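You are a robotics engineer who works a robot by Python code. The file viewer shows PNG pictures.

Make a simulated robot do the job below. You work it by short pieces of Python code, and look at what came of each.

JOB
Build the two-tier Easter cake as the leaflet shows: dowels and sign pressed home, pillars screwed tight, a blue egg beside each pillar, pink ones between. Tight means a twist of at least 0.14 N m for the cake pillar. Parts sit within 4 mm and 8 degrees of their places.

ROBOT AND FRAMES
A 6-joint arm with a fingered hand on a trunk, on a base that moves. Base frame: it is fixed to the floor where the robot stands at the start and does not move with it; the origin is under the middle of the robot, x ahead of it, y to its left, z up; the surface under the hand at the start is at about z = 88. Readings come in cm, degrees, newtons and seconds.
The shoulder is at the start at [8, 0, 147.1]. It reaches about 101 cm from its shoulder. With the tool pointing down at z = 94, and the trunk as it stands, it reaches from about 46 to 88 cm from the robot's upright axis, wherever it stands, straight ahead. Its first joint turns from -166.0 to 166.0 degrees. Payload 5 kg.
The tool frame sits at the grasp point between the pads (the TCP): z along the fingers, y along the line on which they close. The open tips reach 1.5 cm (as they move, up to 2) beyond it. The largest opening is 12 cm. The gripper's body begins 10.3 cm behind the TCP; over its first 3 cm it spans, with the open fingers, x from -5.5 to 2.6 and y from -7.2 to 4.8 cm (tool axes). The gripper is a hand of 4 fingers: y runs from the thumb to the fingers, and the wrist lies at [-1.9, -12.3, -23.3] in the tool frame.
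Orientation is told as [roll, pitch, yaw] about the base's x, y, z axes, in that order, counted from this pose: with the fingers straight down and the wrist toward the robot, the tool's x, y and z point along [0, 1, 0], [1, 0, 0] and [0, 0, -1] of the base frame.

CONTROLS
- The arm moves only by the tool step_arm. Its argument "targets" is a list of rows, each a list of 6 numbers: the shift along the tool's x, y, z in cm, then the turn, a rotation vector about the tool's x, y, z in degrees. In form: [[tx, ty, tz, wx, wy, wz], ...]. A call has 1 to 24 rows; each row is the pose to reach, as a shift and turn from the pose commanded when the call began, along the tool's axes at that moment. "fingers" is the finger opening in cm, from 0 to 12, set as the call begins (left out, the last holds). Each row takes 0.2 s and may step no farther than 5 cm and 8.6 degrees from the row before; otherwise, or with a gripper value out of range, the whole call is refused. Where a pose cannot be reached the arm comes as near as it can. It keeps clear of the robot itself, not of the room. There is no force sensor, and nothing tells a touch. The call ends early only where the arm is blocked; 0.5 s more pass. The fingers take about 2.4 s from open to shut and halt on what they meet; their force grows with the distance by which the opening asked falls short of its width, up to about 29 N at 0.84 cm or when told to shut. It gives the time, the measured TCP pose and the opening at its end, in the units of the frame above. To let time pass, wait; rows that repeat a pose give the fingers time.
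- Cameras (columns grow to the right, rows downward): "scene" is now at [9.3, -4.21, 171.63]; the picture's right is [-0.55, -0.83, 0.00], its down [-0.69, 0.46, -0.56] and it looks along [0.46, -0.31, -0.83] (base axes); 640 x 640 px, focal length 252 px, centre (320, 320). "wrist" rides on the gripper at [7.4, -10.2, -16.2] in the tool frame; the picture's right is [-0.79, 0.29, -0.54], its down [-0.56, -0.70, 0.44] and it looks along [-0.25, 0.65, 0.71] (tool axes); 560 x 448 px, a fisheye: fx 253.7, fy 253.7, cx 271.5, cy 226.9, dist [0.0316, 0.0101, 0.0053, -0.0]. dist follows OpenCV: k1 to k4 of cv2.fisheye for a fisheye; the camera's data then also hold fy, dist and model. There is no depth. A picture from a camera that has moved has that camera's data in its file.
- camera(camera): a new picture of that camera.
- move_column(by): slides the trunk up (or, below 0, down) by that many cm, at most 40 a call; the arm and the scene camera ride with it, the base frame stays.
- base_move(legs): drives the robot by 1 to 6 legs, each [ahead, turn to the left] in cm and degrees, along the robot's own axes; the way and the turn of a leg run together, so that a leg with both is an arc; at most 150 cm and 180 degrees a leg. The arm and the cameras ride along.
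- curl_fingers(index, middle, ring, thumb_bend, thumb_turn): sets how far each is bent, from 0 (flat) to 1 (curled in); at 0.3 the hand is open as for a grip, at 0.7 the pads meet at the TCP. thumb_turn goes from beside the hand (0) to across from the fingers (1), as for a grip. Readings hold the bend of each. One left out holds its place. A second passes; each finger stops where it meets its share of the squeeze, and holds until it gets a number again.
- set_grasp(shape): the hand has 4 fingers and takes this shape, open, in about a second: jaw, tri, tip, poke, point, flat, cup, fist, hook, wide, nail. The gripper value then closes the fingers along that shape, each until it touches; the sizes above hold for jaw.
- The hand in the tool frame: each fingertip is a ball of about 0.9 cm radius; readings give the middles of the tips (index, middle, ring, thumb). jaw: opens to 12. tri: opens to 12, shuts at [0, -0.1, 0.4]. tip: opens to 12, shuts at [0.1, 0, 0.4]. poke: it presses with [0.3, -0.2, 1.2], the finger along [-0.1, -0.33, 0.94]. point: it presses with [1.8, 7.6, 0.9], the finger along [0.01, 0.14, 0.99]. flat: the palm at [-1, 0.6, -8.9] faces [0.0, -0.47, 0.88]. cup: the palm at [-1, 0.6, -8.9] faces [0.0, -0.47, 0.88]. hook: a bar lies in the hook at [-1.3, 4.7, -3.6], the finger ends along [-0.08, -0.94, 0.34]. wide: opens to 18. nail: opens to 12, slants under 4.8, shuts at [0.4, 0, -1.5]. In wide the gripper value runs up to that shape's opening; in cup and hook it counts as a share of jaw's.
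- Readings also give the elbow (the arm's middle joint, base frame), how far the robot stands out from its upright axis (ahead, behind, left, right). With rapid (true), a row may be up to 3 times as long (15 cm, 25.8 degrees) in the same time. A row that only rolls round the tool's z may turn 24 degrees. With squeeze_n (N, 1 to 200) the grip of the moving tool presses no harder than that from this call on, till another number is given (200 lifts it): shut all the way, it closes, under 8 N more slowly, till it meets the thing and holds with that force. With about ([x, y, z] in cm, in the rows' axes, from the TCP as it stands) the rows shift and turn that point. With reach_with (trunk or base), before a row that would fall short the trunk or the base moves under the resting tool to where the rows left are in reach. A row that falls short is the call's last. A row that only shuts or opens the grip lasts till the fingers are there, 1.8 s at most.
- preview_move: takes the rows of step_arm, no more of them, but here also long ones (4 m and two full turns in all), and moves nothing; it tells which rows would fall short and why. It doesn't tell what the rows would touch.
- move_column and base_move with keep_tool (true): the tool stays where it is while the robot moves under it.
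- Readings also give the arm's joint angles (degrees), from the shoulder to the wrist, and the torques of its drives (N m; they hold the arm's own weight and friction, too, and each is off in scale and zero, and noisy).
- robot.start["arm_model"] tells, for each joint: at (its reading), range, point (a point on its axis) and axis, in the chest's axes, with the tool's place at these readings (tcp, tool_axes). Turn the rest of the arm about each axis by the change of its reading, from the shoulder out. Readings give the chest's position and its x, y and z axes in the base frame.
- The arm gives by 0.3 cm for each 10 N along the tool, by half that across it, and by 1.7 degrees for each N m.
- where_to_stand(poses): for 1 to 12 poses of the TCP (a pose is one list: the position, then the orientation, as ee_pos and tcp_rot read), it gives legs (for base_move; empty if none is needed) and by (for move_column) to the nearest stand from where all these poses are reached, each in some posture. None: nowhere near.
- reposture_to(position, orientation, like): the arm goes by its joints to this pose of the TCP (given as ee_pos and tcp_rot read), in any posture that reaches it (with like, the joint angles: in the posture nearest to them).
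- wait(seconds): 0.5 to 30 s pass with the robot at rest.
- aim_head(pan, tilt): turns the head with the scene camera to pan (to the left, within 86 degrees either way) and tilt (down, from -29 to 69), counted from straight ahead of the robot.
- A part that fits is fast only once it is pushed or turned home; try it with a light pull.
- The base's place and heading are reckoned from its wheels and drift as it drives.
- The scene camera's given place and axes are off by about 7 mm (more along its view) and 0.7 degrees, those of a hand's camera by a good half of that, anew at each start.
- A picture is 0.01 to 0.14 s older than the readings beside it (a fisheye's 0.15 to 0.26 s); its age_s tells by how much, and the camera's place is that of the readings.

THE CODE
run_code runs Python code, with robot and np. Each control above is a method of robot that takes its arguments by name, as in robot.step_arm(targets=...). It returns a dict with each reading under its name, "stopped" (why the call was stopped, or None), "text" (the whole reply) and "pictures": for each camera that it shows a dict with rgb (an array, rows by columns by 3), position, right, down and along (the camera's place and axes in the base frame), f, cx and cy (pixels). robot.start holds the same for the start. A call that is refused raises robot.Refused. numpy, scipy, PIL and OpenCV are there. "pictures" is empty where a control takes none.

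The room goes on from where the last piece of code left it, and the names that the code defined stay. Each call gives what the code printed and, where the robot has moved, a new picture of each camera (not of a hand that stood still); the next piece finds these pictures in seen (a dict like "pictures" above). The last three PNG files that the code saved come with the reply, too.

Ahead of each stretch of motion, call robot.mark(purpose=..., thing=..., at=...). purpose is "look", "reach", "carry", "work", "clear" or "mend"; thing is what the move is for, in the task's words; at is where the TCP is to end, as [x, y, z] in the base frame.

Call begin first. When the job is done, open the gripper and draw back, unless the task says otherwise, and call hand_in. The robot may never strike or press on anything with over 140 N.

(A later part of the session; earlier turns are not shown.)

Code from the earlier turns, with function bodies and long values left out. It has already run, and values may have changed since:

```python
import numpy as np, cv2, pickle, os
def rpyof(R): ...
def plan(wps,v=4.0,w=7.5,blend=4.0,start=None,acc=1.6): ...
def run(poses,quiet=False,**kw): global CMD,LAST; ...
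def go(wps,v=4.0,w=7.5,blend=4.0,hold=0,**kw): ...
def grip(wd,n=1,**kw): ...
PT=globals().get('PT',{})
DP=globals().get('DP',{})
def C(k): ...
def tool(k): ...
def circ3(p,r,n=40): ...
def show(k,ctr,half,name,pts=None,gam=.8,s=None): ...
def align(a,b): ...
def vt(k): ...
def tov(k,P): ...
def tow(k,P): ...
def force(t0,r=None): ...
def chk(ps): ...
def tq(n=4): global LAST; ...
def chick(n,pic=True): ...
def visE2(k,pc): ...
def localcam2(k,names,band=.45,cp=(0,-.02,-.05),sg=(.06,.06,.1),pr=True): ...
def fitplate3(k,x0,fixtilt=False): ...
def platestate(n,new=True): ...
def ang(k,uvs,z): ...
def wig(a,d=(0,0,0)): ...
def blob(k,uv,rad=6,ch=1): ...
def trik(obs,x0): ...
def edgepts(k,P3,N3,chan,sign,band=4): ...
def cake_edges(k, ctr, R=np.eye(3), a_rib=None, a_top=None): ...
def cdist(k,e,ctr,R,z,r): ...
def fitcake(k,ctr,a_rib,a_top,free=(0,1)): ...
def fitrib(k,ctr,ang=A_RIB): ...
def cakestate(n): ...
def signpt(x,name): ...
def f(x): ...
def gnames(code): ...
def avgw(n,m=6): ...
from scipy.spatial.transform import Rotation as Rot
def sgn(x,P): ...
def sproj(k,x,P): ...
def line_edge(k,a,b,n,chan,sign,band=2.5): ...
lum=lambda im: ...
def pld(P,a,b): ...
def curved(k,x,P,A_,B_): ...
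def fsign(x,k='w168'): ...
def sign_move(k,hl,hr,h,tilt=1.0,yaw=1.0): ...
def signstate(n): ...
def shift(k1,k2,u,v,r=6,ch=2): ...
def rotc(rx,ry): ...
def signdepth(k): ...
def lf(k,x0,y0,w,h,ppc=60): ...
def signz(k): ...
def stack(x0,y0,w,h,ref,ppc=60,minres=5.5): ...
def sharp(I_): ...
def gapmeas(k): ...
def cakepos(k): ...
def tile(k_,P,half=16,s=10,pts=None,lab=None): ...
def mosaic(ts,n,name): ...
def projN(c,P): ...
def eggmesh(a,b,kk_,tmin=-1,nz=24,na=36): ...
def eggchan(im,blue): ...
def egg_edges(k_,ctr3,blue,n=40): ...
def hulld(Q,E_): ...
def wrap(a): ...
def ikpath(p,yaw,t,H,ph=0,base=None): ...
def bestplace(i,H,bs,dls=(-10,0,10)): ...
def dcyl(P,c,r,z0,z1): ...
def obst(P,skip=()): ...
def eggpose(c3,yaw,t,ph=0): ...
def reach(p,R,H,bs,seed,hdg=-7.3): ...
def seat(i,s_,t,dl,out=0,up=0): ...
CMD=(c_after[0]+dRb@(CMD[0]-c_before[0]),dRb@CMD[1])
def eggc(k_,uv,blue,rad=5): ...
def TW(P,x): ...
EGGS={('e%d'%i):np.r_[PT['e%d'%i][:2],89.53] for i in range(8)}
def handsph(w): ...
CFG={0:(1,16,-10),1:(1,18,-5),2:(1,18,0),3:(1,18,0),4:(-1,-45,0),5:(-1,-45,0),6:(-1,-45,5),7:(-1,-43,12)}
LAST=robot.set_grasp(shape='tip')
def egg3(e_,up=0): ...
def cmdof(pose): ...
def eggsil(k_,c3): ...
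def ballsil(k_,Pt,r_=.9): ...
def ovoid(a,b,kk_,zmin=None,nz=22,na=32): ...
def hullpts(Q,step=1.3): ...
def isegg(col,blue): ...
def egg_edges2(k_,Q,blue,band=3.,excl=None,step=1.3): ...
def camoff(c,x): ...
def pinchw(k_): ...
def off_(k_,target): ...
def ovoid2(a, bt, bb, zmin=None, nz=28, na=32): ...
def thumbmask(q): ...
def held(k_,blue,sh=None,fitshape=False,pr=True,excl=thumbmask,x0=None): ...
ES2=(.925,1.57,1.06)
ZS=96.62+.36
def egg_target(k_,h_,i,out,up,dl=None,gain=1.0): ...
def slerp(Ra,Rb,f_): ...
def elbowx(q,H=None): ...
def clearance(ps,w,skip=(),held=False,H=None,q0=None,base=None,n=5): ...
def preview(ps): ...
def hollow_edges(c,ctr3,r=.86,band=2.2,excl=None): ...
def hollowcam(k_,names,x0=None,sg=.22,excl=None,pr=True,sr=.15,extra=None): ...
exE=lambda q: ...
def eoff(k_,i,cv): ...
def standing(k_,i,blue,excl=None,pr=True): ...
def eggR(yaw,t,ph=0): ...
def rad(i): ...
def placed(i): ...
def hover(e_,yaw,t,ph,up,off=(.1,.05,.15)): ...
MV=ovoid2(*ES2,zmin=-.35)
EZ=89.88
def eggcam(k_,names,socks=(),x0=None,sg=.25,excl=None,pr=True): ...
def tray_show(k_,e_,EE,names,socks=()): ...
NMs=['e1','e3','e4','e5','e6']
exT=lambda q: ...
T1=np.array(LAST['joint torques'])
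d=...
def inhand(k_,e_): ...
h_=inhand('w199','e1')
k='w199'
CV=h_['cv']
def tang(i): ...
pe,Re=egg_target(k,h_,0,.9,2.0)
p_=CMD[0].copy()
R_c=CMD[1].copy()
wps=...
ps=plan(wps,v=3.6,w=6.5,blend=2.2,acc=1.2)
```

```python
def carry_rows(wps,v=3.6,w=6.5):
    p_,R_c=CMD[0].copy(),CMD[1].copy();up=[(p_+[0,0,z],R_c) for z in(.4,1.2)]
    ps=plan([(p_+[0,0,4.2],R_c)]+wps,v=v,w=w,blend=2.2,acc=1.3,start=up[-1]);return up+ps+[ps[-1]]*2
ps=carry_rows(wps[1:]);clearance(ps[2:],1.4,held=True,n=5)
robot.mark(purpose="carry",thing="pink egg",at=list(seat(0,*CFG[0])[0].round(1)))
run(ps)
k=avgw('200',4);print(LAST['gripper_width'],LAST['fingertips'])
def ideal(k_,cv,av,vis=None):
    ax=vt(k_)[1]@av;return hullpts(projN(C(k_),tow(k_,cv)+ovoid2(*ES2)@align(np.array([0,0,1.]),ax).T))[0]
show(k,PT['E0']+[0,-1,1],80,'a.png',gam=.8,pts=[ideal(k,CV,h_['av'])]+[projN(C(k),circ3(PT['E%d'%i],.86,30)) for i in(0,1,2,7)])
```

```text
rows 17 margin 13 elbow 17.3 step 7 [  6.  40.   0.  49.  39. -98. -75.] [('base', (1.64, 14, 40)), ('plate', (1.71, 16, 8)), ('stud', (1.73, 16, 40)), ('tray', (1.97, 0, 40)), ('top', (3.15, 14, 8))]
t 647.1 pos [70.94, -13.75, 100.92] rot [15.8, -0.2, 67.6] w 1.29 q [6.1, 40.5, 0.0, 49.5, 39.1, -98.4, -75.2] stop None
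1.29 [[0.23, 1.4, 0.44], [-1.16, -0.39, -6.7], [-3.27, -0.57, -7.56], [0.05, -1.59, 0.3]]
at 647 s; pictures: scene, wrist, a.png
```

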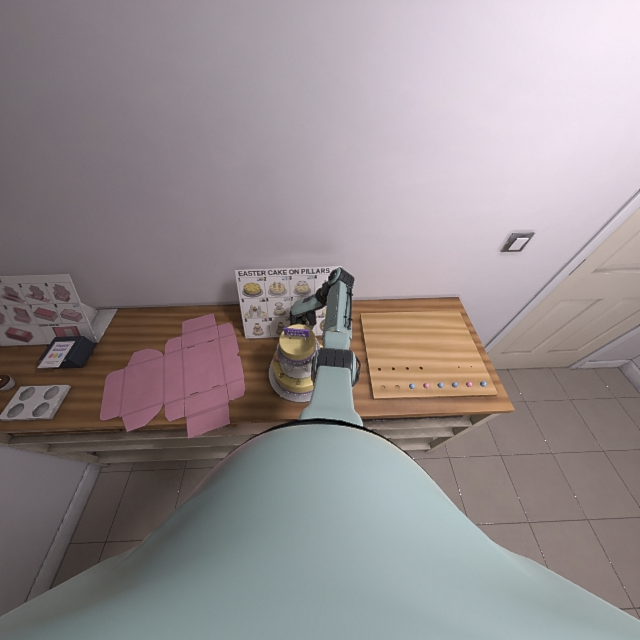

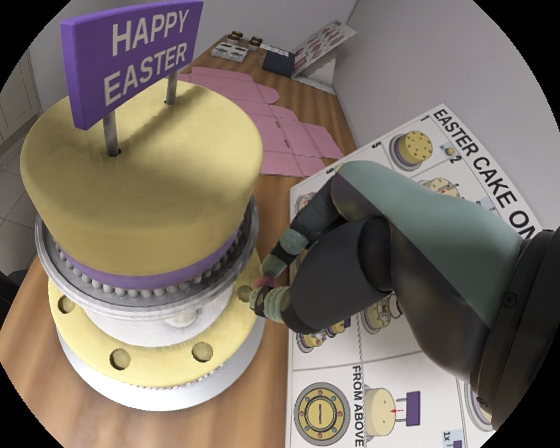

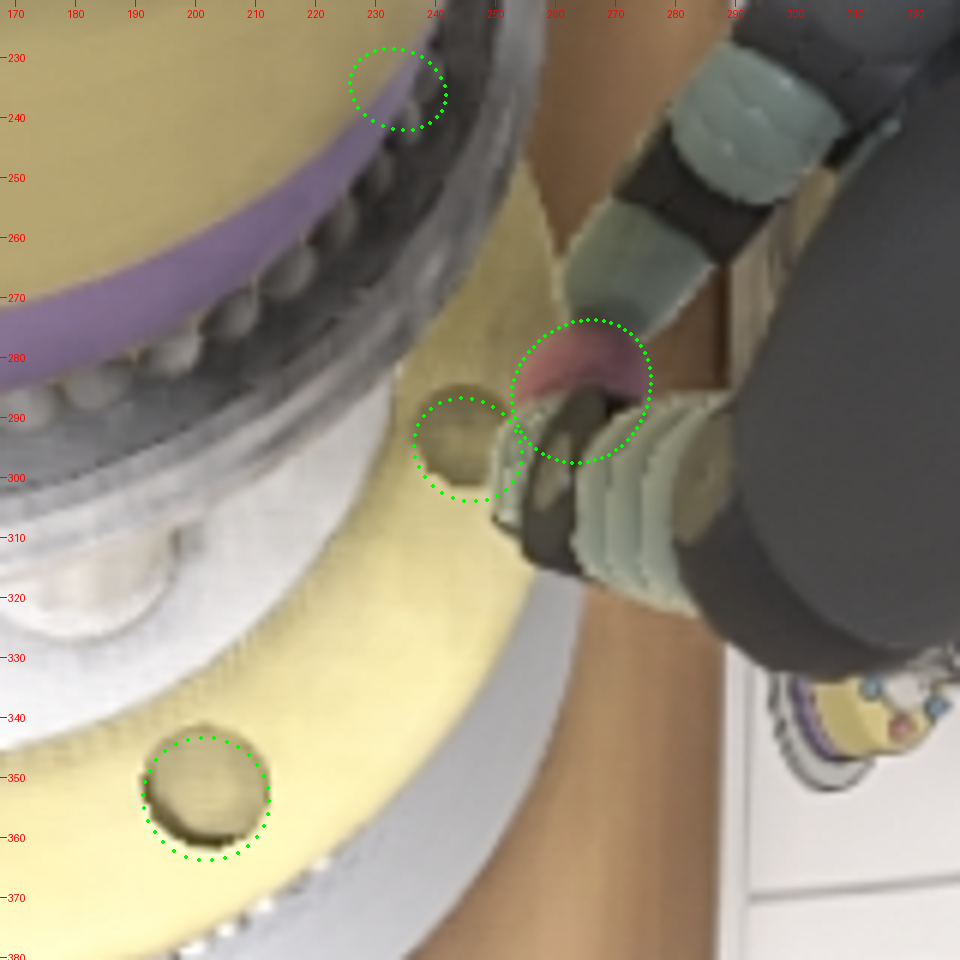

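```python
exH=lambda q:(q[0]>247.5 and 270<q[1]<325)
EE=hollowcam(k,['E0','E1','E2'],excl=exH);d=eoff(k,0,CV)
wps=[(CMD[0]-d+[0,0,1.3],CMD[1]),(CMD[0]-d+[0,0,.62],CMD[1])]
ps=plan(wps,v=.6,blend=.3);clearance([(p-(CMD[0]-tool(k)[0]),R) for p,R in ps],1.4)
go(wps,v=.6,blend=.3,hold=2)
k=avgw('201',4);EE=hollowcam(k,['E1','E2','E3'],x0=DP['w200'],excl=lambda q:q[1]<294);d=eoff(k,0,CV)
show(k,PT['E0']+[0,0,1],40,'a.png',gam=.8,pts=[ideal(k,CV,h_['av']),projN(C(k),circ3(PT['E0'],.86,40))])
mosaic([tile(k,PT['E%d'%i],half=15,s=10,pts=[hullpts(projN(C(k),circ3(PT['E%d'%i],.86,48)))[0],E_]) for i,E_ in zip((1,2,3),EE)],3,'b.png')
```

```text
w200 dp [ 0.02 -0.11 -0.08 -0.11  0.13 -0.39] r 0.87 n [33, 66, 67] mad 0.25 sd [0.07 0.07 0.03]
egg-seat [ 0.92 -0.46  2.48] along -0.07 across -1.02
rows 4 margin 17 elbow 36.5 step 1 [  6.  39.   0.  49.  39. -97. -76.] [('stud', (0.79, 3, 6)), ('base', (1.09, 3, 0)), ('plate', (1.13, 3, 9)), ('top', (2.58, 3, 9)), ('pill', (2.83, 3, 7))]
t 648.4 pos [70.05, -13.02, 98.99] rot [15.8, -0.2, 67.6] w 1.29 q [5.8, 38.4, 0.0, 50.0, 39.0, -97.0, -76.0] stop None
w201 dp [-0.02 -0.18 -0.04 -0.06  0.   -0.24] r 0.87 n [72, 75, 51] mad 0.26 sd [0.04 0.05 0.02]
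egg-seat [-0.08  0.18  0.56] along 0.14 across 0.15
at 648 s; pictures: scene, wrist, a.png, b.png
```

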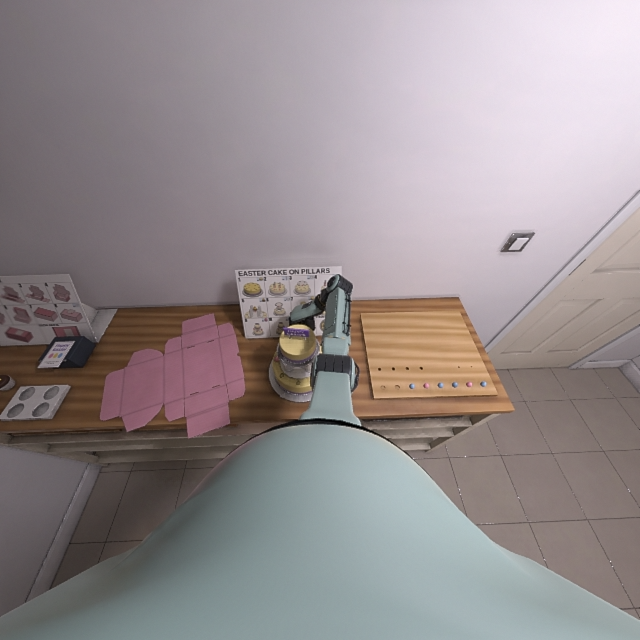

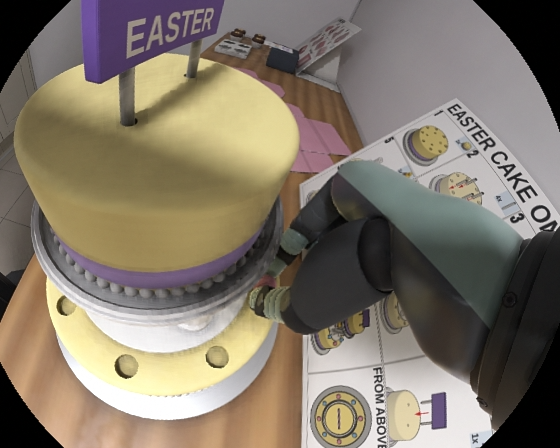

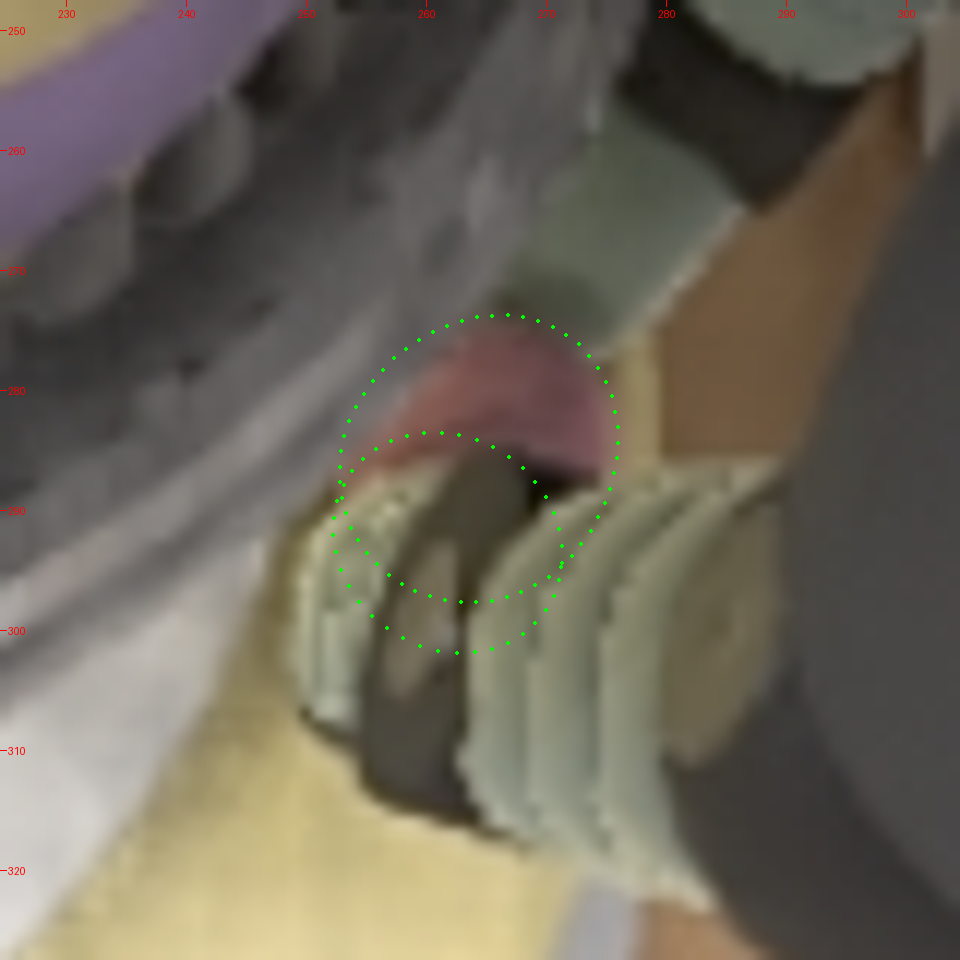

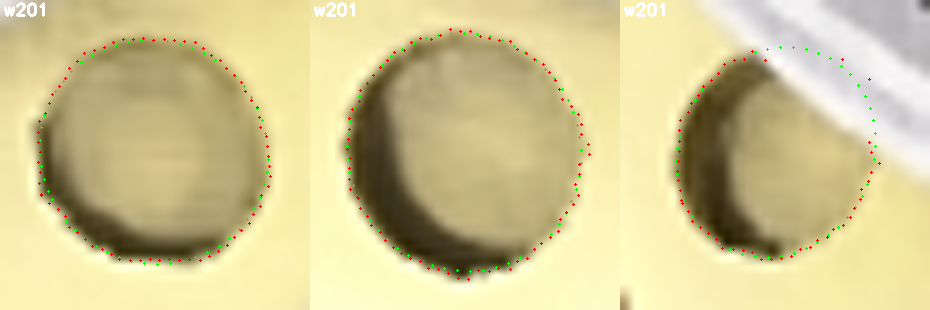

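```python
go([(CMD[0]-d*[1,1,0]-[0,0,.22],CMD[1])],v=.2,hold=1)
k=avgw('202',3);EE=hollowcam(k,['E1','E2','E3'],x0=DP['w201'],excl=lambda q:q[1]<297);d=eoff(k,0,CV);T0=np.array(LAST['joint torques'])
```

```text
t 649.2 pos [69.98, -13.19, 98.62] rot [15.8, -0.1, 67.5] w 1.29 q [5.9, 38.7, 0.0, 49.0, 38.9, -96.5, -76.5] stop None
w202 dp [ 0.04 -0.12  0.   -0.02  0.09 -0.27] r 0.87 n [72, 75, 43] mad 0.26 sd [0.05 0.05 0.02]
egg-seat [-0.03  0.05  0.35] along 0.03 across 0.05
at 649 s; pictures: scene, wrist
```

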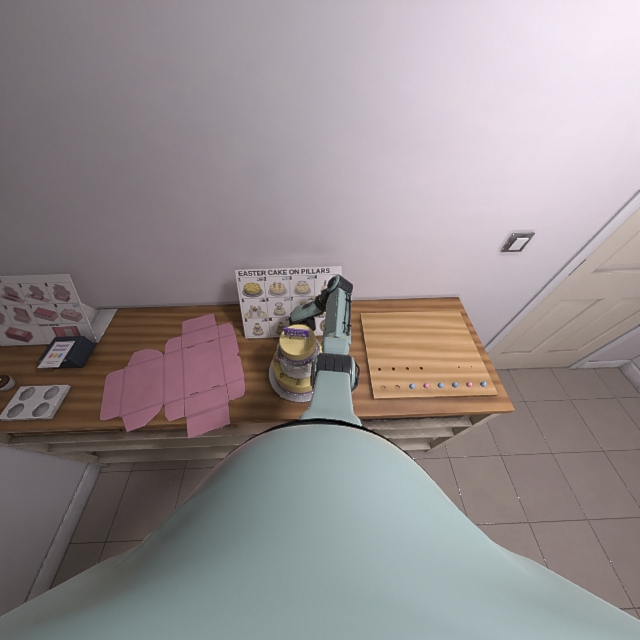

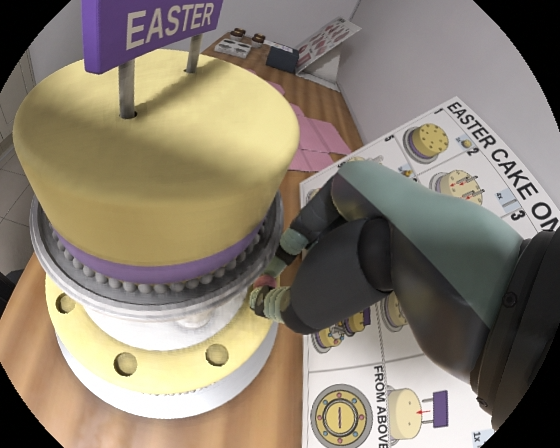

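```python
go([(CMD[0]-d*[.7,.7,1]-[0,0,.02],CMD[1])],v=.2,hold=1)
k=avgw('203',3);EE=hollowcam(k,['E1','E2','E3'],x0=DP['w202'],excl=lambda q:q[1]<297);d=eoff(k,0,CV);print(force(T0),LAST['fingertips'])
show(k,PT['E0']+[0,0,1],40,'a.png',gam=.8,pts=[hullpts(projN(C(k),MV+np.r_[PT['E0'][:2],ZS]))[0]])
```

```text
t 649.9 pos [70.24, -13.22, 98.44] rot [15.8, -0.1, 67.6] w 1.3 q [5.9, 39.1, 0.0, 47.6, 38.9, -95.8, -77.1] stop None
w203 dp [-0.06 -0.13 -0.02 -0.07 -0.   -0.38] r 0.87 n [73, 76, 41] mad 0.27 sd [0.04 0.05 0.02]
egg-seat [0.07 0.02 0.01] along 0.04 across -0.06
[-0.38  0.2   1.25] [[0.24, 1.41, 0.4], [-1.16, -0.39, -6.7], [-3.27, -0.57, -7.56], [0.05, -1.59, 0.3]]
at 650 s; pictures: scene, wrist, a.png
```

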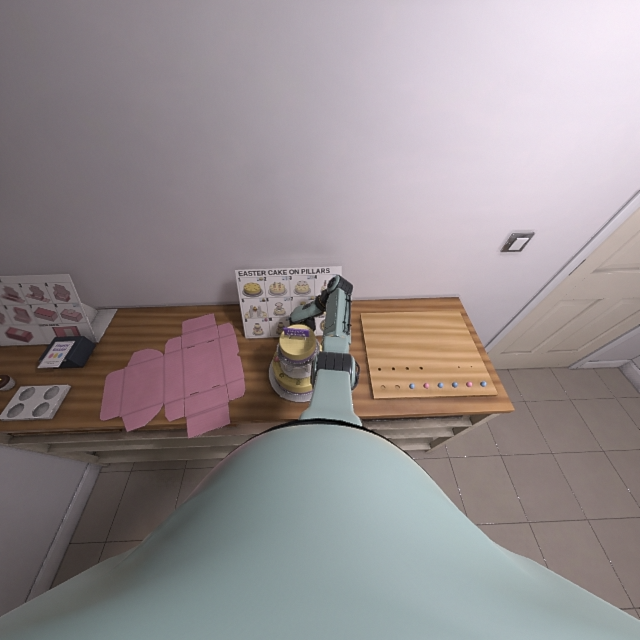

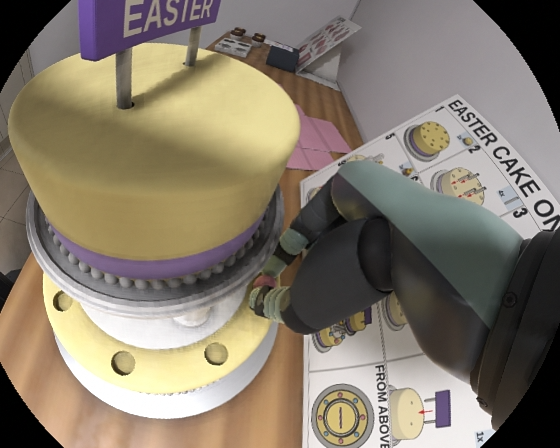

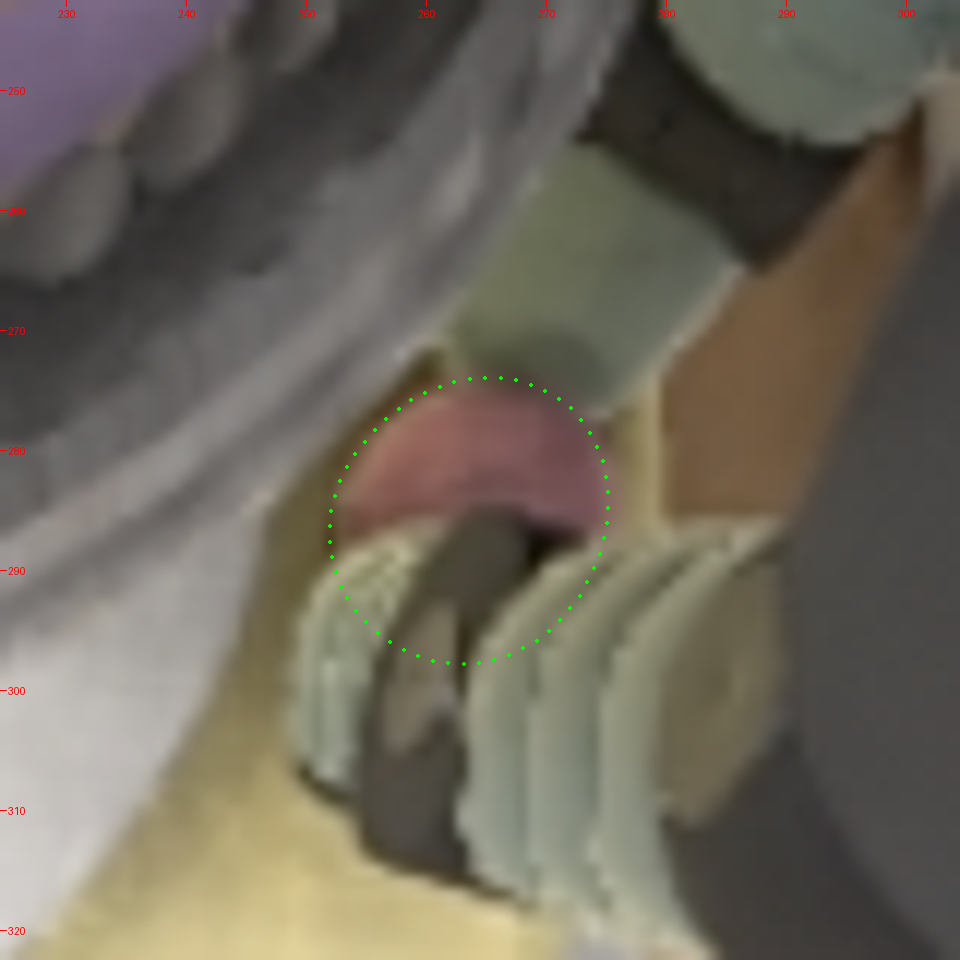

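```python
robot.mark(purpose="clear",thing="pink egg",at=list((tool(k)[0]+rad(0)*1.5+[0,0,3.5]).round(1)))
grip(2.8,1)
k=avgw('204',4);EE=hollowcam(k,['E1','E2','E3'],x0=DP['w203'],excl=lambda q:q[1]<297)
st=standing(k,0,False,excl=lambda q:q[1]>295)
show(k,PT['E0']+[0,0,1],36,'a.png',gam=.8,pts=[st['ideal']])
```

```text
t 651.6 pos [70.25, -13.23, 98.41] rot [15.7, 0.0, 67.5] w 2.88 q [5.9, 39.1, 0.0, 47.6, 38.9, -95.8, -77.1] stop None
w204 dp [-0.08 -0.13 -0.08 -0.03  0.06 -0.31] r 0.87 n [74, 77, 39] mad 0.28 sd [0.05 0.05 0.02]
w204 E0 offset [ 0.05 -0.05  0.  ] lean xy [-5.4  1.6] sideways 5.2 away -1.9 n 22 mad 0.31
at 652 s; pictures: scene, wrist, a.png
```

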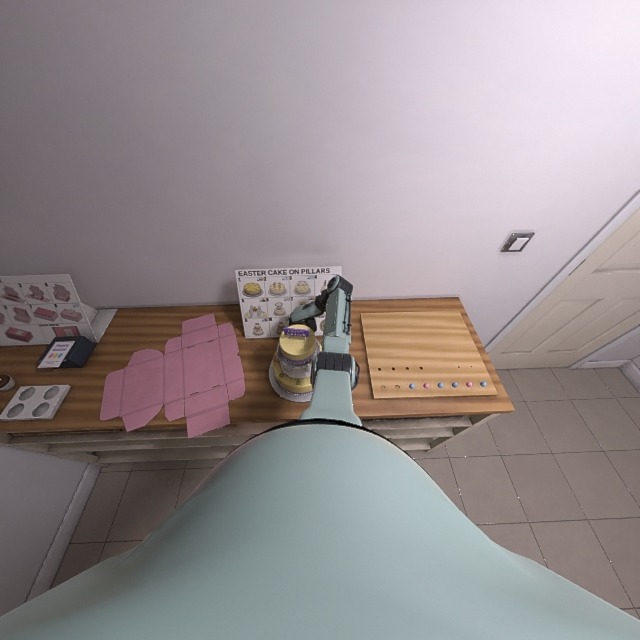

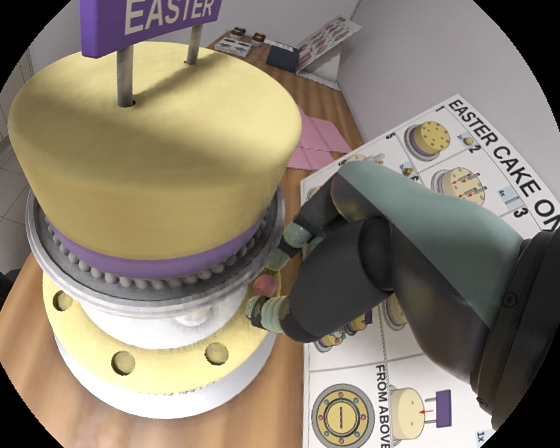

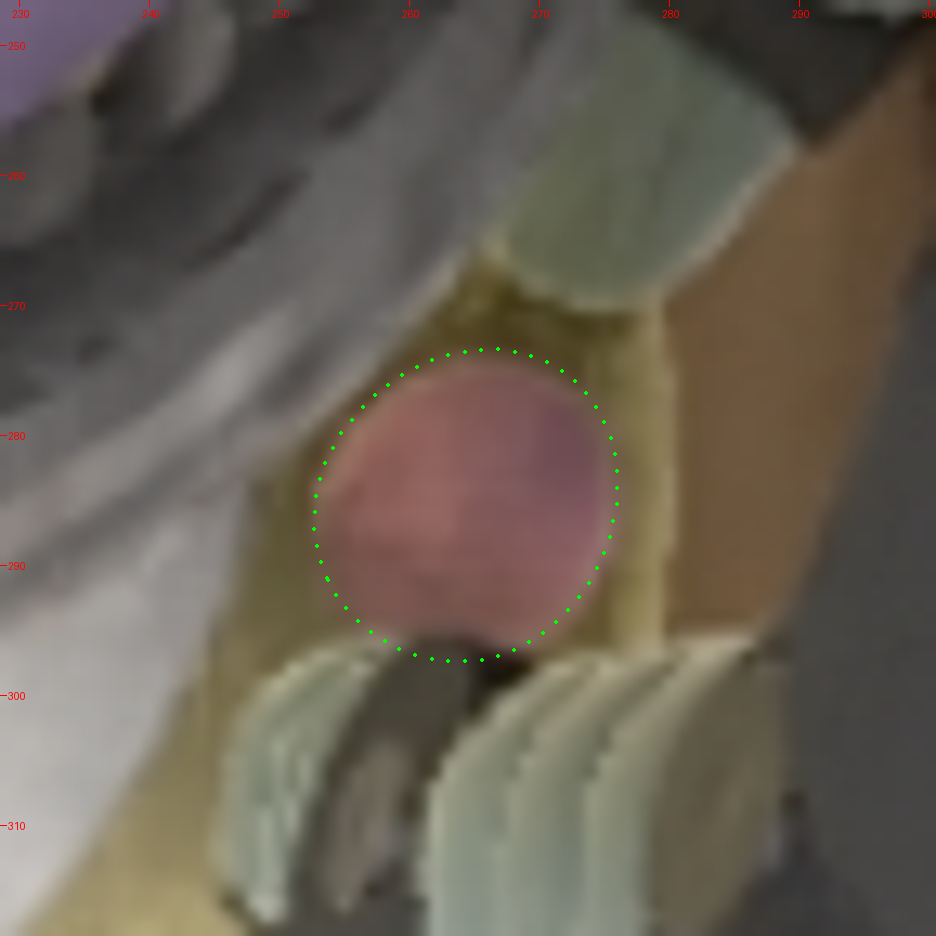

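```python
import inspect
placed(0)
p0,Rc=CMD[0].copy(),CMD[1].copy()
print(p0, rad(0), tang(0), PT['e3'])
for yaw in (0,-8,-13):
    wps=[(p0+[0,0,2.4]+rad(0)*.9,Rc),(p0+[0,0,3.8]+rad(0)*2.1-tang(0)*6,Rc),(np.array([60,-33,101.]),eggR(40,17)),hover('e3',yaw,18,0,5.5),hover('e3',yaw,18,0,1.4)]
    ps=plan(wps,v=3.8,w=7,blend=2.5)
    q=clearance(ps[1:],2.9,skip=('P0',))
    clearance([hover('e3',yaw,18,0,0,off=(0,0,0))],2.9,skip=('e3',),q0=q)
    clearance(ps[2:],2.9,skip=('e3',))
print(np.array([p for p,R in ps]).round(1))
```

```text
[ 69.97 -13.41  98.04] [ 0.98 -0.22  0.  ] [0.22 0.98 0.  ] [ 45.78 -56.59  90.07]
rows 16 margin 11 elbow 20.6 step 7 [ 60.  34.   0.  47.  41. -84. -69.] [('e3', (1.21, 15, 6)), ('tray', (1.96, 15, 0)), ('e4', (2.65, 15, 20)), ('plate', (2.83, 0, 2)), ('base', (2.97, 0, 0))]
rows 1 margin 32 elbow 21.4 step 0 [ 60.  35.   0.  42.  41. -81. -71.] [('tray', (0.41, 0, 0)), ('e4', (1.33, 0, 18)), ('e2', (3.76, 0, 0)), ('e5', (5.19, 0, 18)), ('e6', (10.23, 0, 18))]
rows 15 margin 11 elbow 20.6 step 7 [ 60.  34.   0.  47.  41. -84. -69.] [('tray', (1.96, 14, 0)), ('e4', (2.65, 14, 20)), ('plate', (3.01, 0, 2)), ('P0', (3.48, 0, 0)), ('base', (3.84, 0, 0))]
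rows 16 margin 11 elbow 19.3 step 7 [ 60.  29.   0.  55.  41. -82. -61.] [('e3', (1.21, 15, 6)), ('tray', (1.96, 15, 0)), ('e4', (2.39, 15, 20)), ('plate', (2.83, 0, 2)), ('base', (2.97, 0, 0))]
rows 1 margin 36 elbow 19.9 step 0 [ 60.  30.   0.  51.  41. -79. -63.] [('tray', (0.41, 0, 0)), ('e4', (0.98, 0, 20)), ('e2', (4.07, 0, 0)), ('e5', (5.16, 0, 18)), ('e6', (9.92, 0, 21))]
rows 15 margin 11 elbow 19.3 step 7 [ 60.  29.   0.  55.  41. -82. -61.] [('tray', (1.96, 14, 0)), ('e4', (2.39, 14, 20)), ('plate', (3.01, 0, 2)), ('P0', (3.5, 0, 0)), ('base', (3.85, 0, 0))]
rows 17 margin 11 elbow 18.6 step 7 [ 60.  27.   0.  59.  40. -80. -56.] [('e3', (1.22, 16, 6)), ('tray', (1.96, 16, 0)), ('e4', (2.19, 16, 14)), ('plate', (2.82, 0, 8)), ('base', (2.91, 0, 0))]
rows 1 margin 37 elbow 19.0 step 0 [ 60.  27.   0.  55.  41. -78. -58.] [('tray', (0.41, 0, 0)), ('e4', (0.82, 0, 20)), ('e2', (3.91, 0, 6)), ('e5', (5.08, 0, 20)), ('e6', (9.59, 0, 21))]
rows 16 margin 11 elbow 18.6 step 7 [ 60.  27.   0.  59.  40. -80. -56.] [('tray', (1.96, 15, 0)), ('e4', (2.19, 15, 14)), ('plate', (2.99, 0, 2)), ('P0', (3.19, 0, 0)), ('base', (3.76, 0, 0))]
[[ 70.4 -13.5  99.2]
 [ 70.8 -15.2 100.8]
 [ 70.6 -18.7 101.6]
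 [ 69.  -21.9 101.7]
 [ 66.7 -24.7 101.5]
 [ 64.4 -27.5 101.3]
 [ 62.2 -30.3 101.2]
 [ 60.  -33.2 100.9]
 [ 58.1 -36.1 100.5]
 [ 56.4 -39.1  99.9]
 [ 54.6 -42.1  99.4]
 [ 52.8 -45.1  98.9]
 [ 51.  -48.1  98.4]
 [ 49.2 -51.1  97.8]
 [ 47.5 -54.1  97.3]
 [ 46.  -56.5  96.2]
 [ 45.9 -56.8  93.8]
 [ 45.9 -56.8  92.8]]
at 652 s; pictures: none, as the robot has not moved
```

```python
wps=[(p0+[0,0,2.6]+rad(0)*.7,Rc),(p0+[0,0,3.8]+rad(0)*2.1-tang(0)*6,Rc),(np.array([60,-33,101.]),eggR(40,17)),hover('e3',0,18,0,5.5),hover('e3',0,18,0,1.4)]
ps=plan(wps,v=3.8,w=7,blend=2.0)
dense=[(a[0]*(1-f)+b[0]*f,slerp(a[1],b[1],f)) for a,b in zip([(p0,Rc)]+ps[:3],ps[:4]) for f in (0,.25,.5,.75)]
clearance(dense,2.9)
clearance(ps,2.9)
preview(ps)
robot.mark(purpose='clear',thing='pink egg',at=[float(v) for v in ps[2][0]])
if True:
    robot.mark(purpose='reach',thing='pink egg',at=[float(v) for v in ps[-1][0]])
    run(ps+[ps[-1]]*2)
k=avgw('205');names=['e2','e3','e4'];socks=['e1']
EE=eggcam(k,names,socks,excl=exT);d=off_(k,egg3('e3'));tray_show(k,'e3',EE,names,socks)
```

```text
rows 16 margin 13 elbow 36.6 step 2 [  14.   41.    0.   50.   39. -102.  -77.] [('base', (0.14, 0, 0)), ('stud', (0.21, 0, 6)), ('P0', (0.55, 0, 0)), ('plate', (1.1, 0, 9)), ('pill', (2.49, 0, 7))]
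rows 17 margin 11 elbow 20.6 step 7 [ 60.  34.   0.  47.  41. -84. -69.] [('P0', (0.98, 0, 6)), ('stud', (1.19, 0, 6)), ('e3', (1.21, 16, 6)), ('plate', (1.36, 0, 9)), ('base', (1.38, 0, 0))]
preview: every row is in reach
fingertips at the last pose, as now bent (base frame): [[48.5, -56.3, 92.3], [45.8, -59.4, 97.9], [45.4, -61.8, 98.0], [43.8, -56.5, 92.4]]
t 655.5 pos [46.08, -56.57, 92.51] rot [18.1, -0.5, 0.2] w 2.87 q [59.4, 33.6, 0.0, 46.8, 41.4, -83.9, -69.3] stop None
w205 dp [ 0.08 -0.19 -0.34  0.26 -0.02 -0.03] n [54, 21, 0, 52] mad 0.53 sd [0.06 0.09 0.06]
pinch-target [0.36 0.17 1.02] along pinch 0.36 across 0.16 tips [0.09, 2.32, 0.5] [-0.04, -2.32, 0.42]
at 656 s; pictures: scene, wrist, b.png
```

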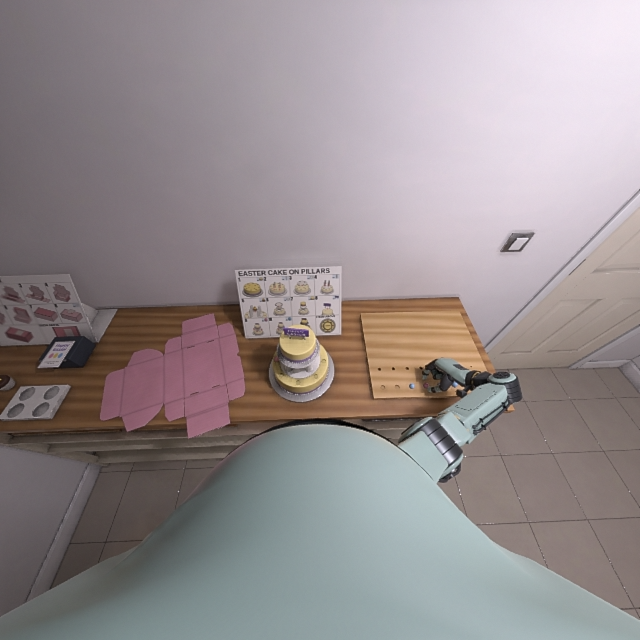

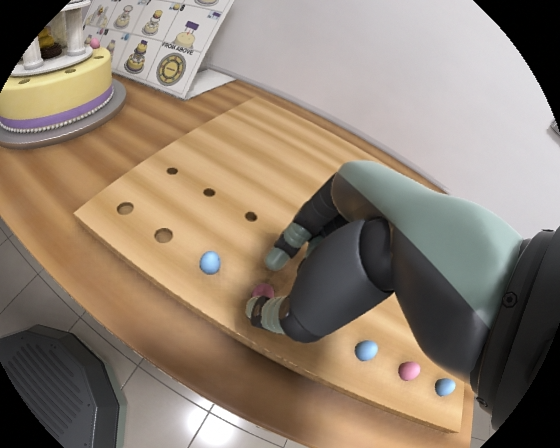

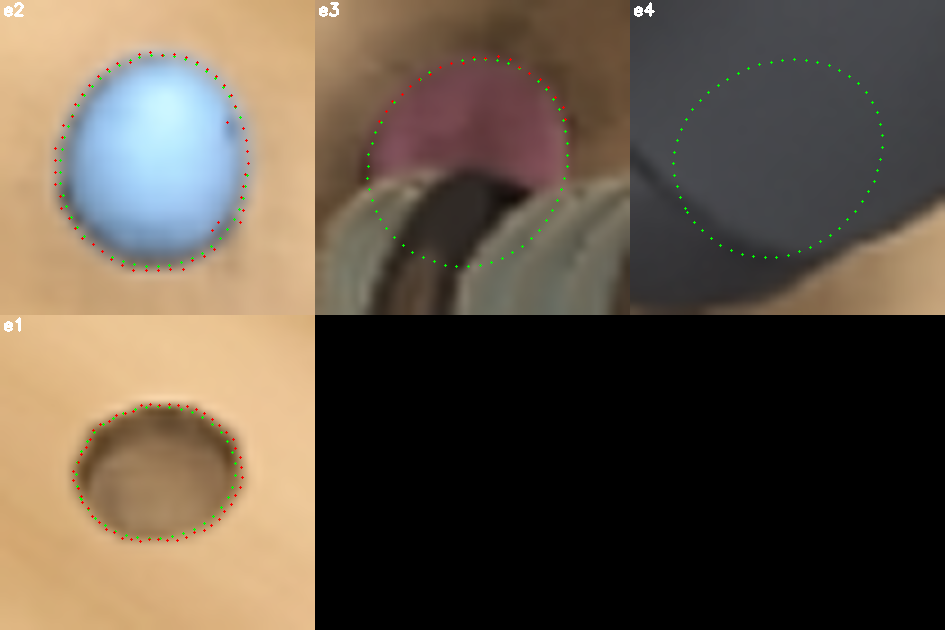

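```python
names=['e2','e3','e5','e6','e7'];socks=['e1','e0']
EE=eggcam(k,names,socks,excl=exT);d=off_(k,egg3('e3'));tray_show(k,'e3',EE,names,socks)
mosaic([tile(k,np.r_[PT['E0'][:2],97.4],half=16,s=16,lab='E0')],1,'c.png')
```

```text
w205 dp [ 0.   -0.12 -0.2   0.07 -0.01 -0.16] n [54, 21, 45, 42, 39, 52, 46] mad 0.50 sd [0.05 0.03 0.03]
pinch-target [0.28 0.15 1.17] along pinch 0.28 across 0.15 tips [0.09, 2.32, 0.5] [-0.04, -2.32, 0.42]
at 656 s; pictures: b.png, c.png
```

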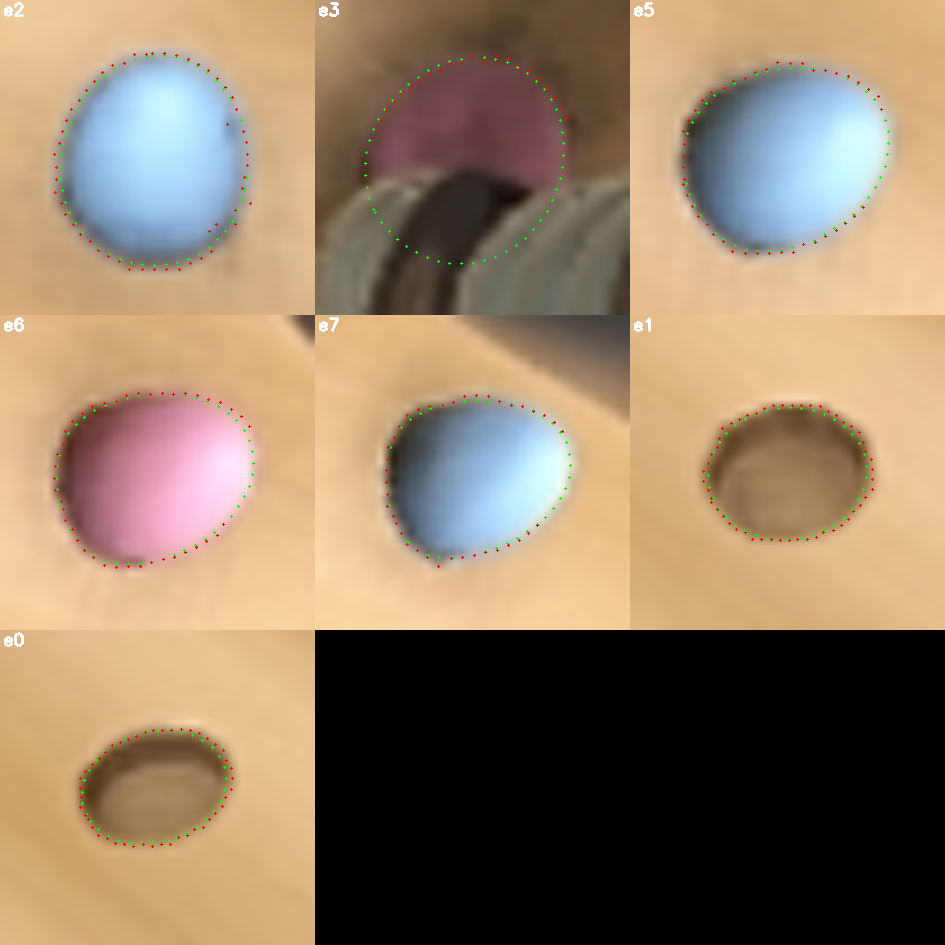

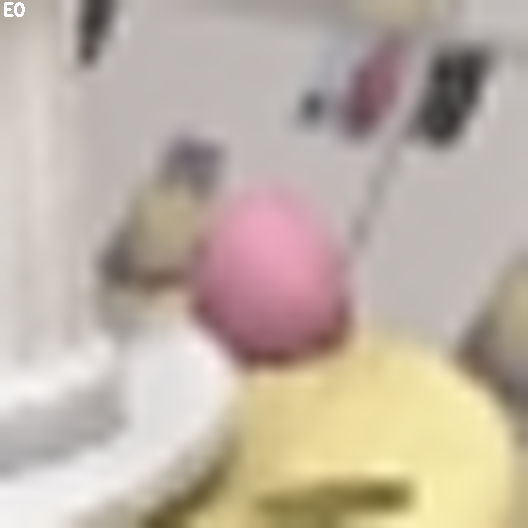

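```python
pt=CMD[0]-d
robot.mark(purpose='reach',thing='pink egg',at=[float(v) for v in pt])
R_=CMD[1].copy()
run([(CMD[0]-d*[.8,.8,.55],R_),(pt,R_),(pt,R_)])
k=avgw('206');EE=eggcam(k,names,socks,excl=exT);d=off_(k,egg3('e3'));tray_show(k,'e3',EE,names,socks)
```

```text
t 656.2 pos [45.96, -56.73, 91.41] rot [18.1, -0.5, 0.2] w 2.87 q [59.7, 34.8, 0.0, 42.9, 41.6, -82.0, -71.4] stop None
w206 dp [-0.1  -0.09 -0.02  0.03 -0.02 -0.13] n [56, 34, 47, 45, 39, 53, 46] mad 0.50 sd [0.05 0.03 0.03]
pinch-target [ 0.03 -0.07  0.26] along pinch 0.03 across -0.07 tips [0.09, 2.32, 0.5] [-0.04, -2.32, 0.42]
at 656 s; pictures: scene, wrist, b.png
```

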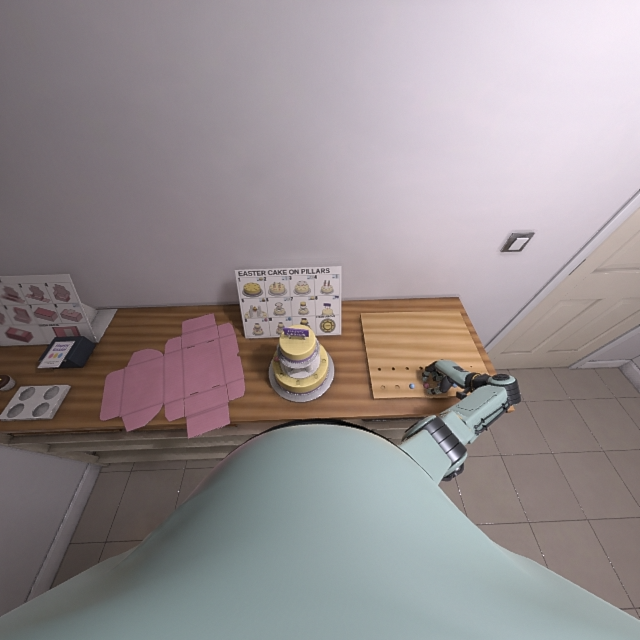

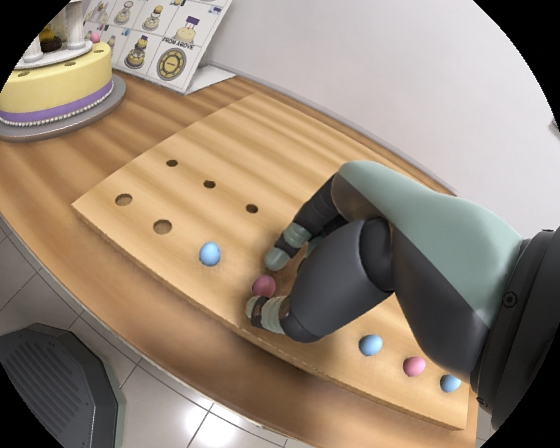

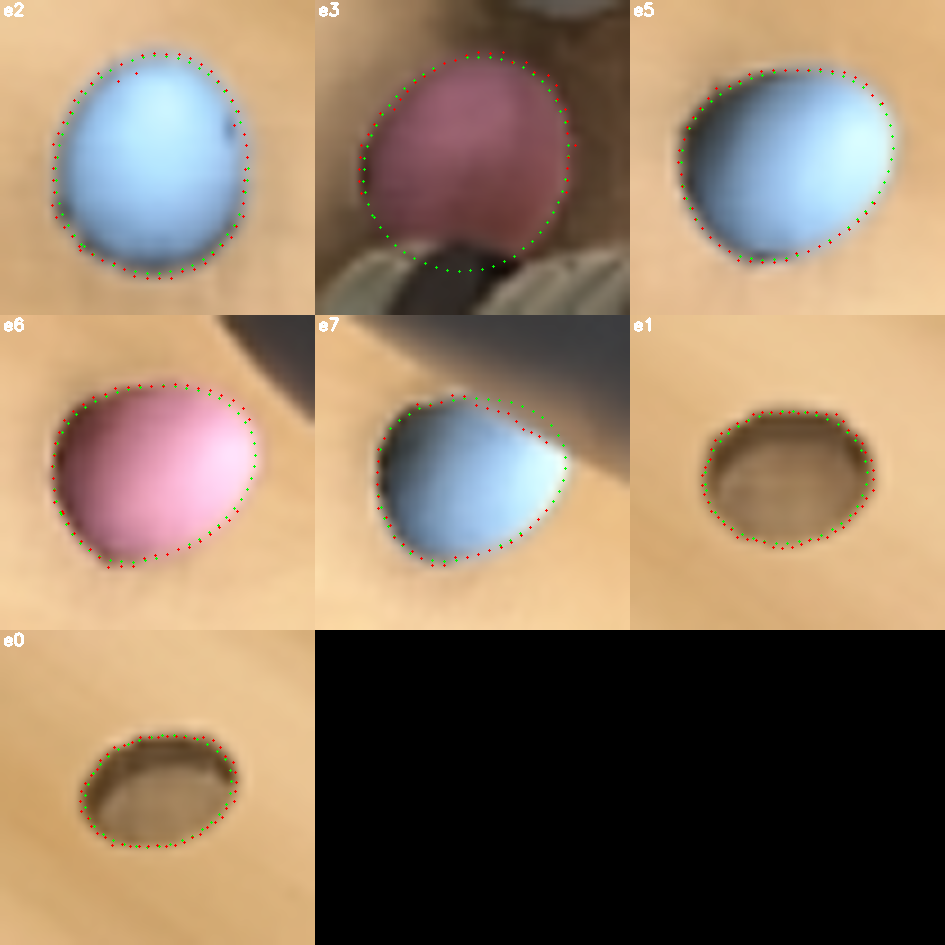

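```python
names=['e2','e3','e5','e6']
EE=eggcam(k,names,socks,excl=exT);d=off_(k,egg3('e3'))
T0=tq()
print(force(T0))
```

```text
w206 dp [-0.1  -0.09 -0.03  0.05 -0.02 -0.15] n [56, 34, 47, 45, 53, 46] mad 0.50 sd [0.05 0.03 0.03]
pinch-target [ 0.03 -0.07  0.25] along pinch 0.03 across -0.07 tips [0.09, 2.32, 0.5] [-0.04, -2.32, 0.42]
mean [-0.09 23.27 -1.81  8.16  1.34 -0.35 -0.15] sd [0.37 0.39 0.48 0.39 0.05 0.01 0.07]
[-0.02 -0.   -0.  ]
at 658 s; pictures: scene, wrist
```

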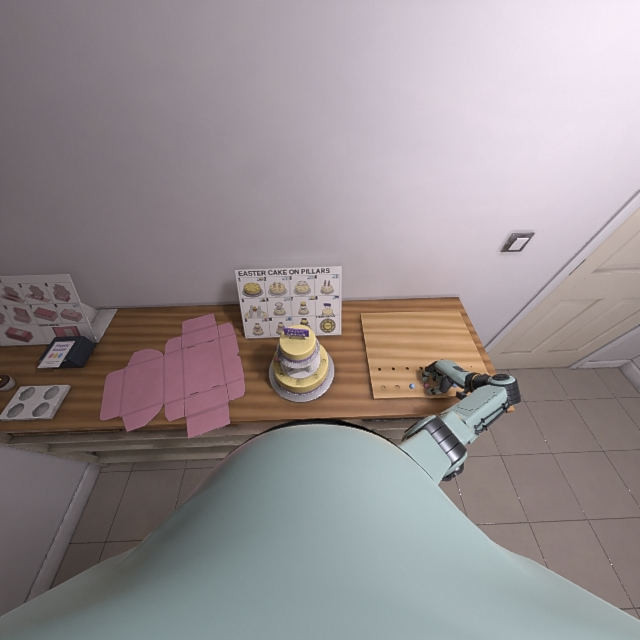

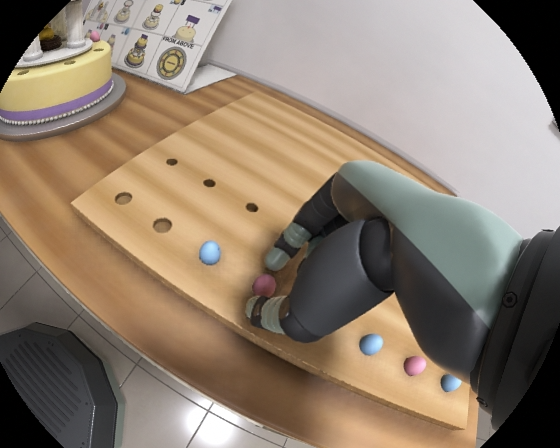

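```python
k=avgw('207');EE=eggcam(k,names,socks,excl=exT);d=off_(k,egg3('e3'));print(LAST['ee_pos'],CMD[0])
```

```text
w207 dp [-0.12 -0.1  -0.15 -0.03  0.02 -0.17] n [56, 35, 50, 47, 53, 47] mad 0.49 sd [0.05 0.03 0.03]
pinch-target [-0.   -0.08  0.11] along pinch -0.00 across -0.08 tips [0.09, 2.32, 0.5] [-0.04, -2.32, 0.42]
[45.96, -56.71, 91.39] [ 45.64 -56.91  91.59]
at 658 s; pictures: none, as the robot has not moved
```

```python
grip(0,2,squeeze_n=5)
k=avgw('208');EE=eggcam(k,['e2','e5','e6'],socks,excl=exT);d=off_(k,egg3('e3'))
h_=inhand(k,'e3');CV=h_['cv'];print(CV,force(T0))
hh=held(k,False)
mosaic([tile(k,h_['c']+[0,0,.3],half=26,s=12,pts=[ideal(k,CV,h_['av']),hh['E']],lab='held')],1,'b.png')
```

```text
t 659.8 pos [45.94, -56.71, 91.39] rot [18.1, -0.5, 0.2] w 1.42 q [59.7, 34.8, 0.0, 42.9, 41.5, -82.0, -71.4] stop None
w208 dp [-0.11 -0.18 -0.15  0.08  0.02 -0.09] n [56, 46, 44, 53, 46] mad 0.49 sd [0.05 0.04 0.03]
pinch-target [-0.01 -0.11  0.1 ] along pinch -0.01 across -0.11 tips [0.19, 1.51, 0.42] [-0.02, -1.48, 0.37]
[-0.1  -0.22  1.46] [-1.27 -0.38 -0.26]
w208 egg in pinch: across 0.06 along -0.03 up -0.97 | lean across 4.0 along 2.2  n 36 mad 0.44 sd [0.02 0.1  0.12 2.53 4.54]
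at 660 s; pictures: scene, wrist, b.png
```

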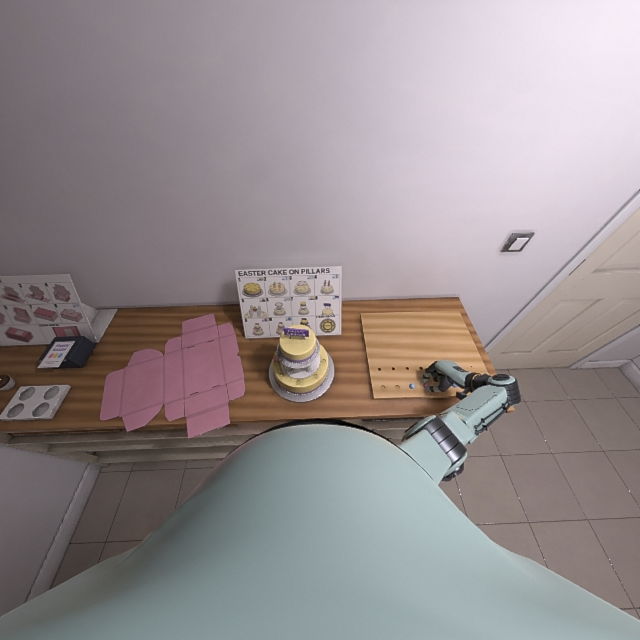

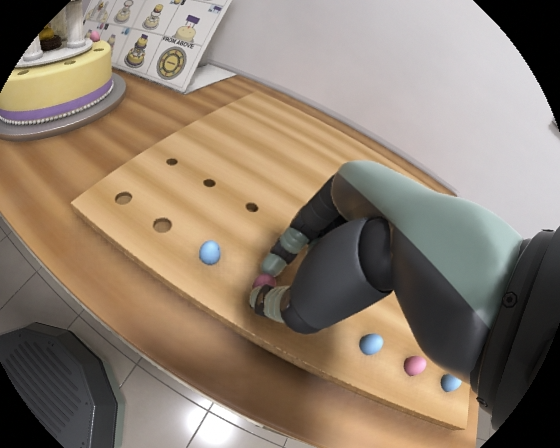

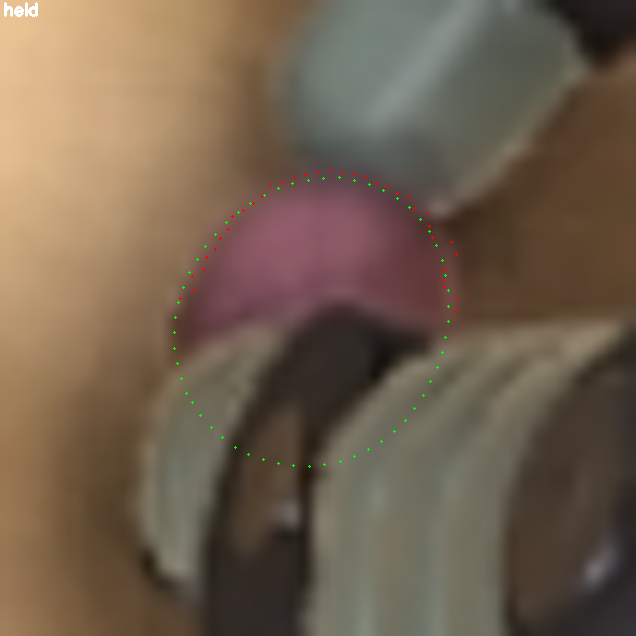

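```python
EGGS.pop('e3')
pe,Re=egg_target(k,h_,2,.9,2.0)
print(pe,Rot.from_matrix(Re).as_euler('xyz',degrees=True),PT['E2'],rad(2))
wps=[(pe+rad(2)*9+[-2,0,1.0],Re),(pe+rad(2)*2.0+[0,0,.6],Re),(pe,Re)]
ps=carry_rows(wps)
q=clearance(ps[2:],1.5,held=True)
pf,Rf=egg_target(k,h_,2,0,0);clearance([(pf,Rf)],2.8,q0=q)
preview(ps);print(np.array([p for p,R in ps]).round(1))
```

```text
[ 58.96 -21.2  100.69] [180.   -18.    76.98] [ 59.37 -20.01  96.62] [-0.22 -0.98  0.  ]
rows 16 margin 24 elbow 10.6 step 10 [ 17.  -2.   0. 111.  23. -76.  -7.] [('base', (1.85, 13, 40)), ('stud', (2.08, 15, 40)), ('tray', (2.15, 0, 40)), ('plate', (2.48, 15, 3)), ('e2', (3.25, 2, 40))]
rows 1 margin 38 elbow 10.1 step 0 [ 16.  -2.   0. 109.  23. -73.  -7.] [('base', (0.8, 0, 0)), ('stud', (0.97, 0, 0)), ('plate', (1.85, 0, 4)), ('pill', (3.11, 0, 6)), ('top', (3.22, 0, 5))]
preview: every row is in reach
fingertips at the last pose, as now bent (base frame): [[60.6, -21.0, 100.5], [58.0, -23.8, 106.3], [57.1, -26.0, 106.5], [57.6, -20.6, 100.5]]
[[ 45.6 -56.9  92. ]
 [ 45.6 -56.9  92.8]
 [ 45.6 -56.9  93.9]
 [ 45.9 -56.1  95.9]
 [ 47.  -52.9  96.7]
 [ 48.2 -49.7  97.4]
 [ 49.3 -46.4  98.1]
 [ 50.4 -43.2  98.8]
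 [ 51.5 -39.9  99.5]
 [ 52.7 -36.6 100.2]
 [ 53.8 -33.4 100.9]
 [ 55.  -30.1 101.5]
 [ 56.5 -27.  101.5]
 [ 58.1 -24.  101.3]
 [ 58.8 -22.1 101. ]
 [ 59.  -21.2 100.7]
 [ 59.  -21.2 100.7]
 [ 59.  -21.2 100.7]]
at 660 s; pictures: scene, wrist
```

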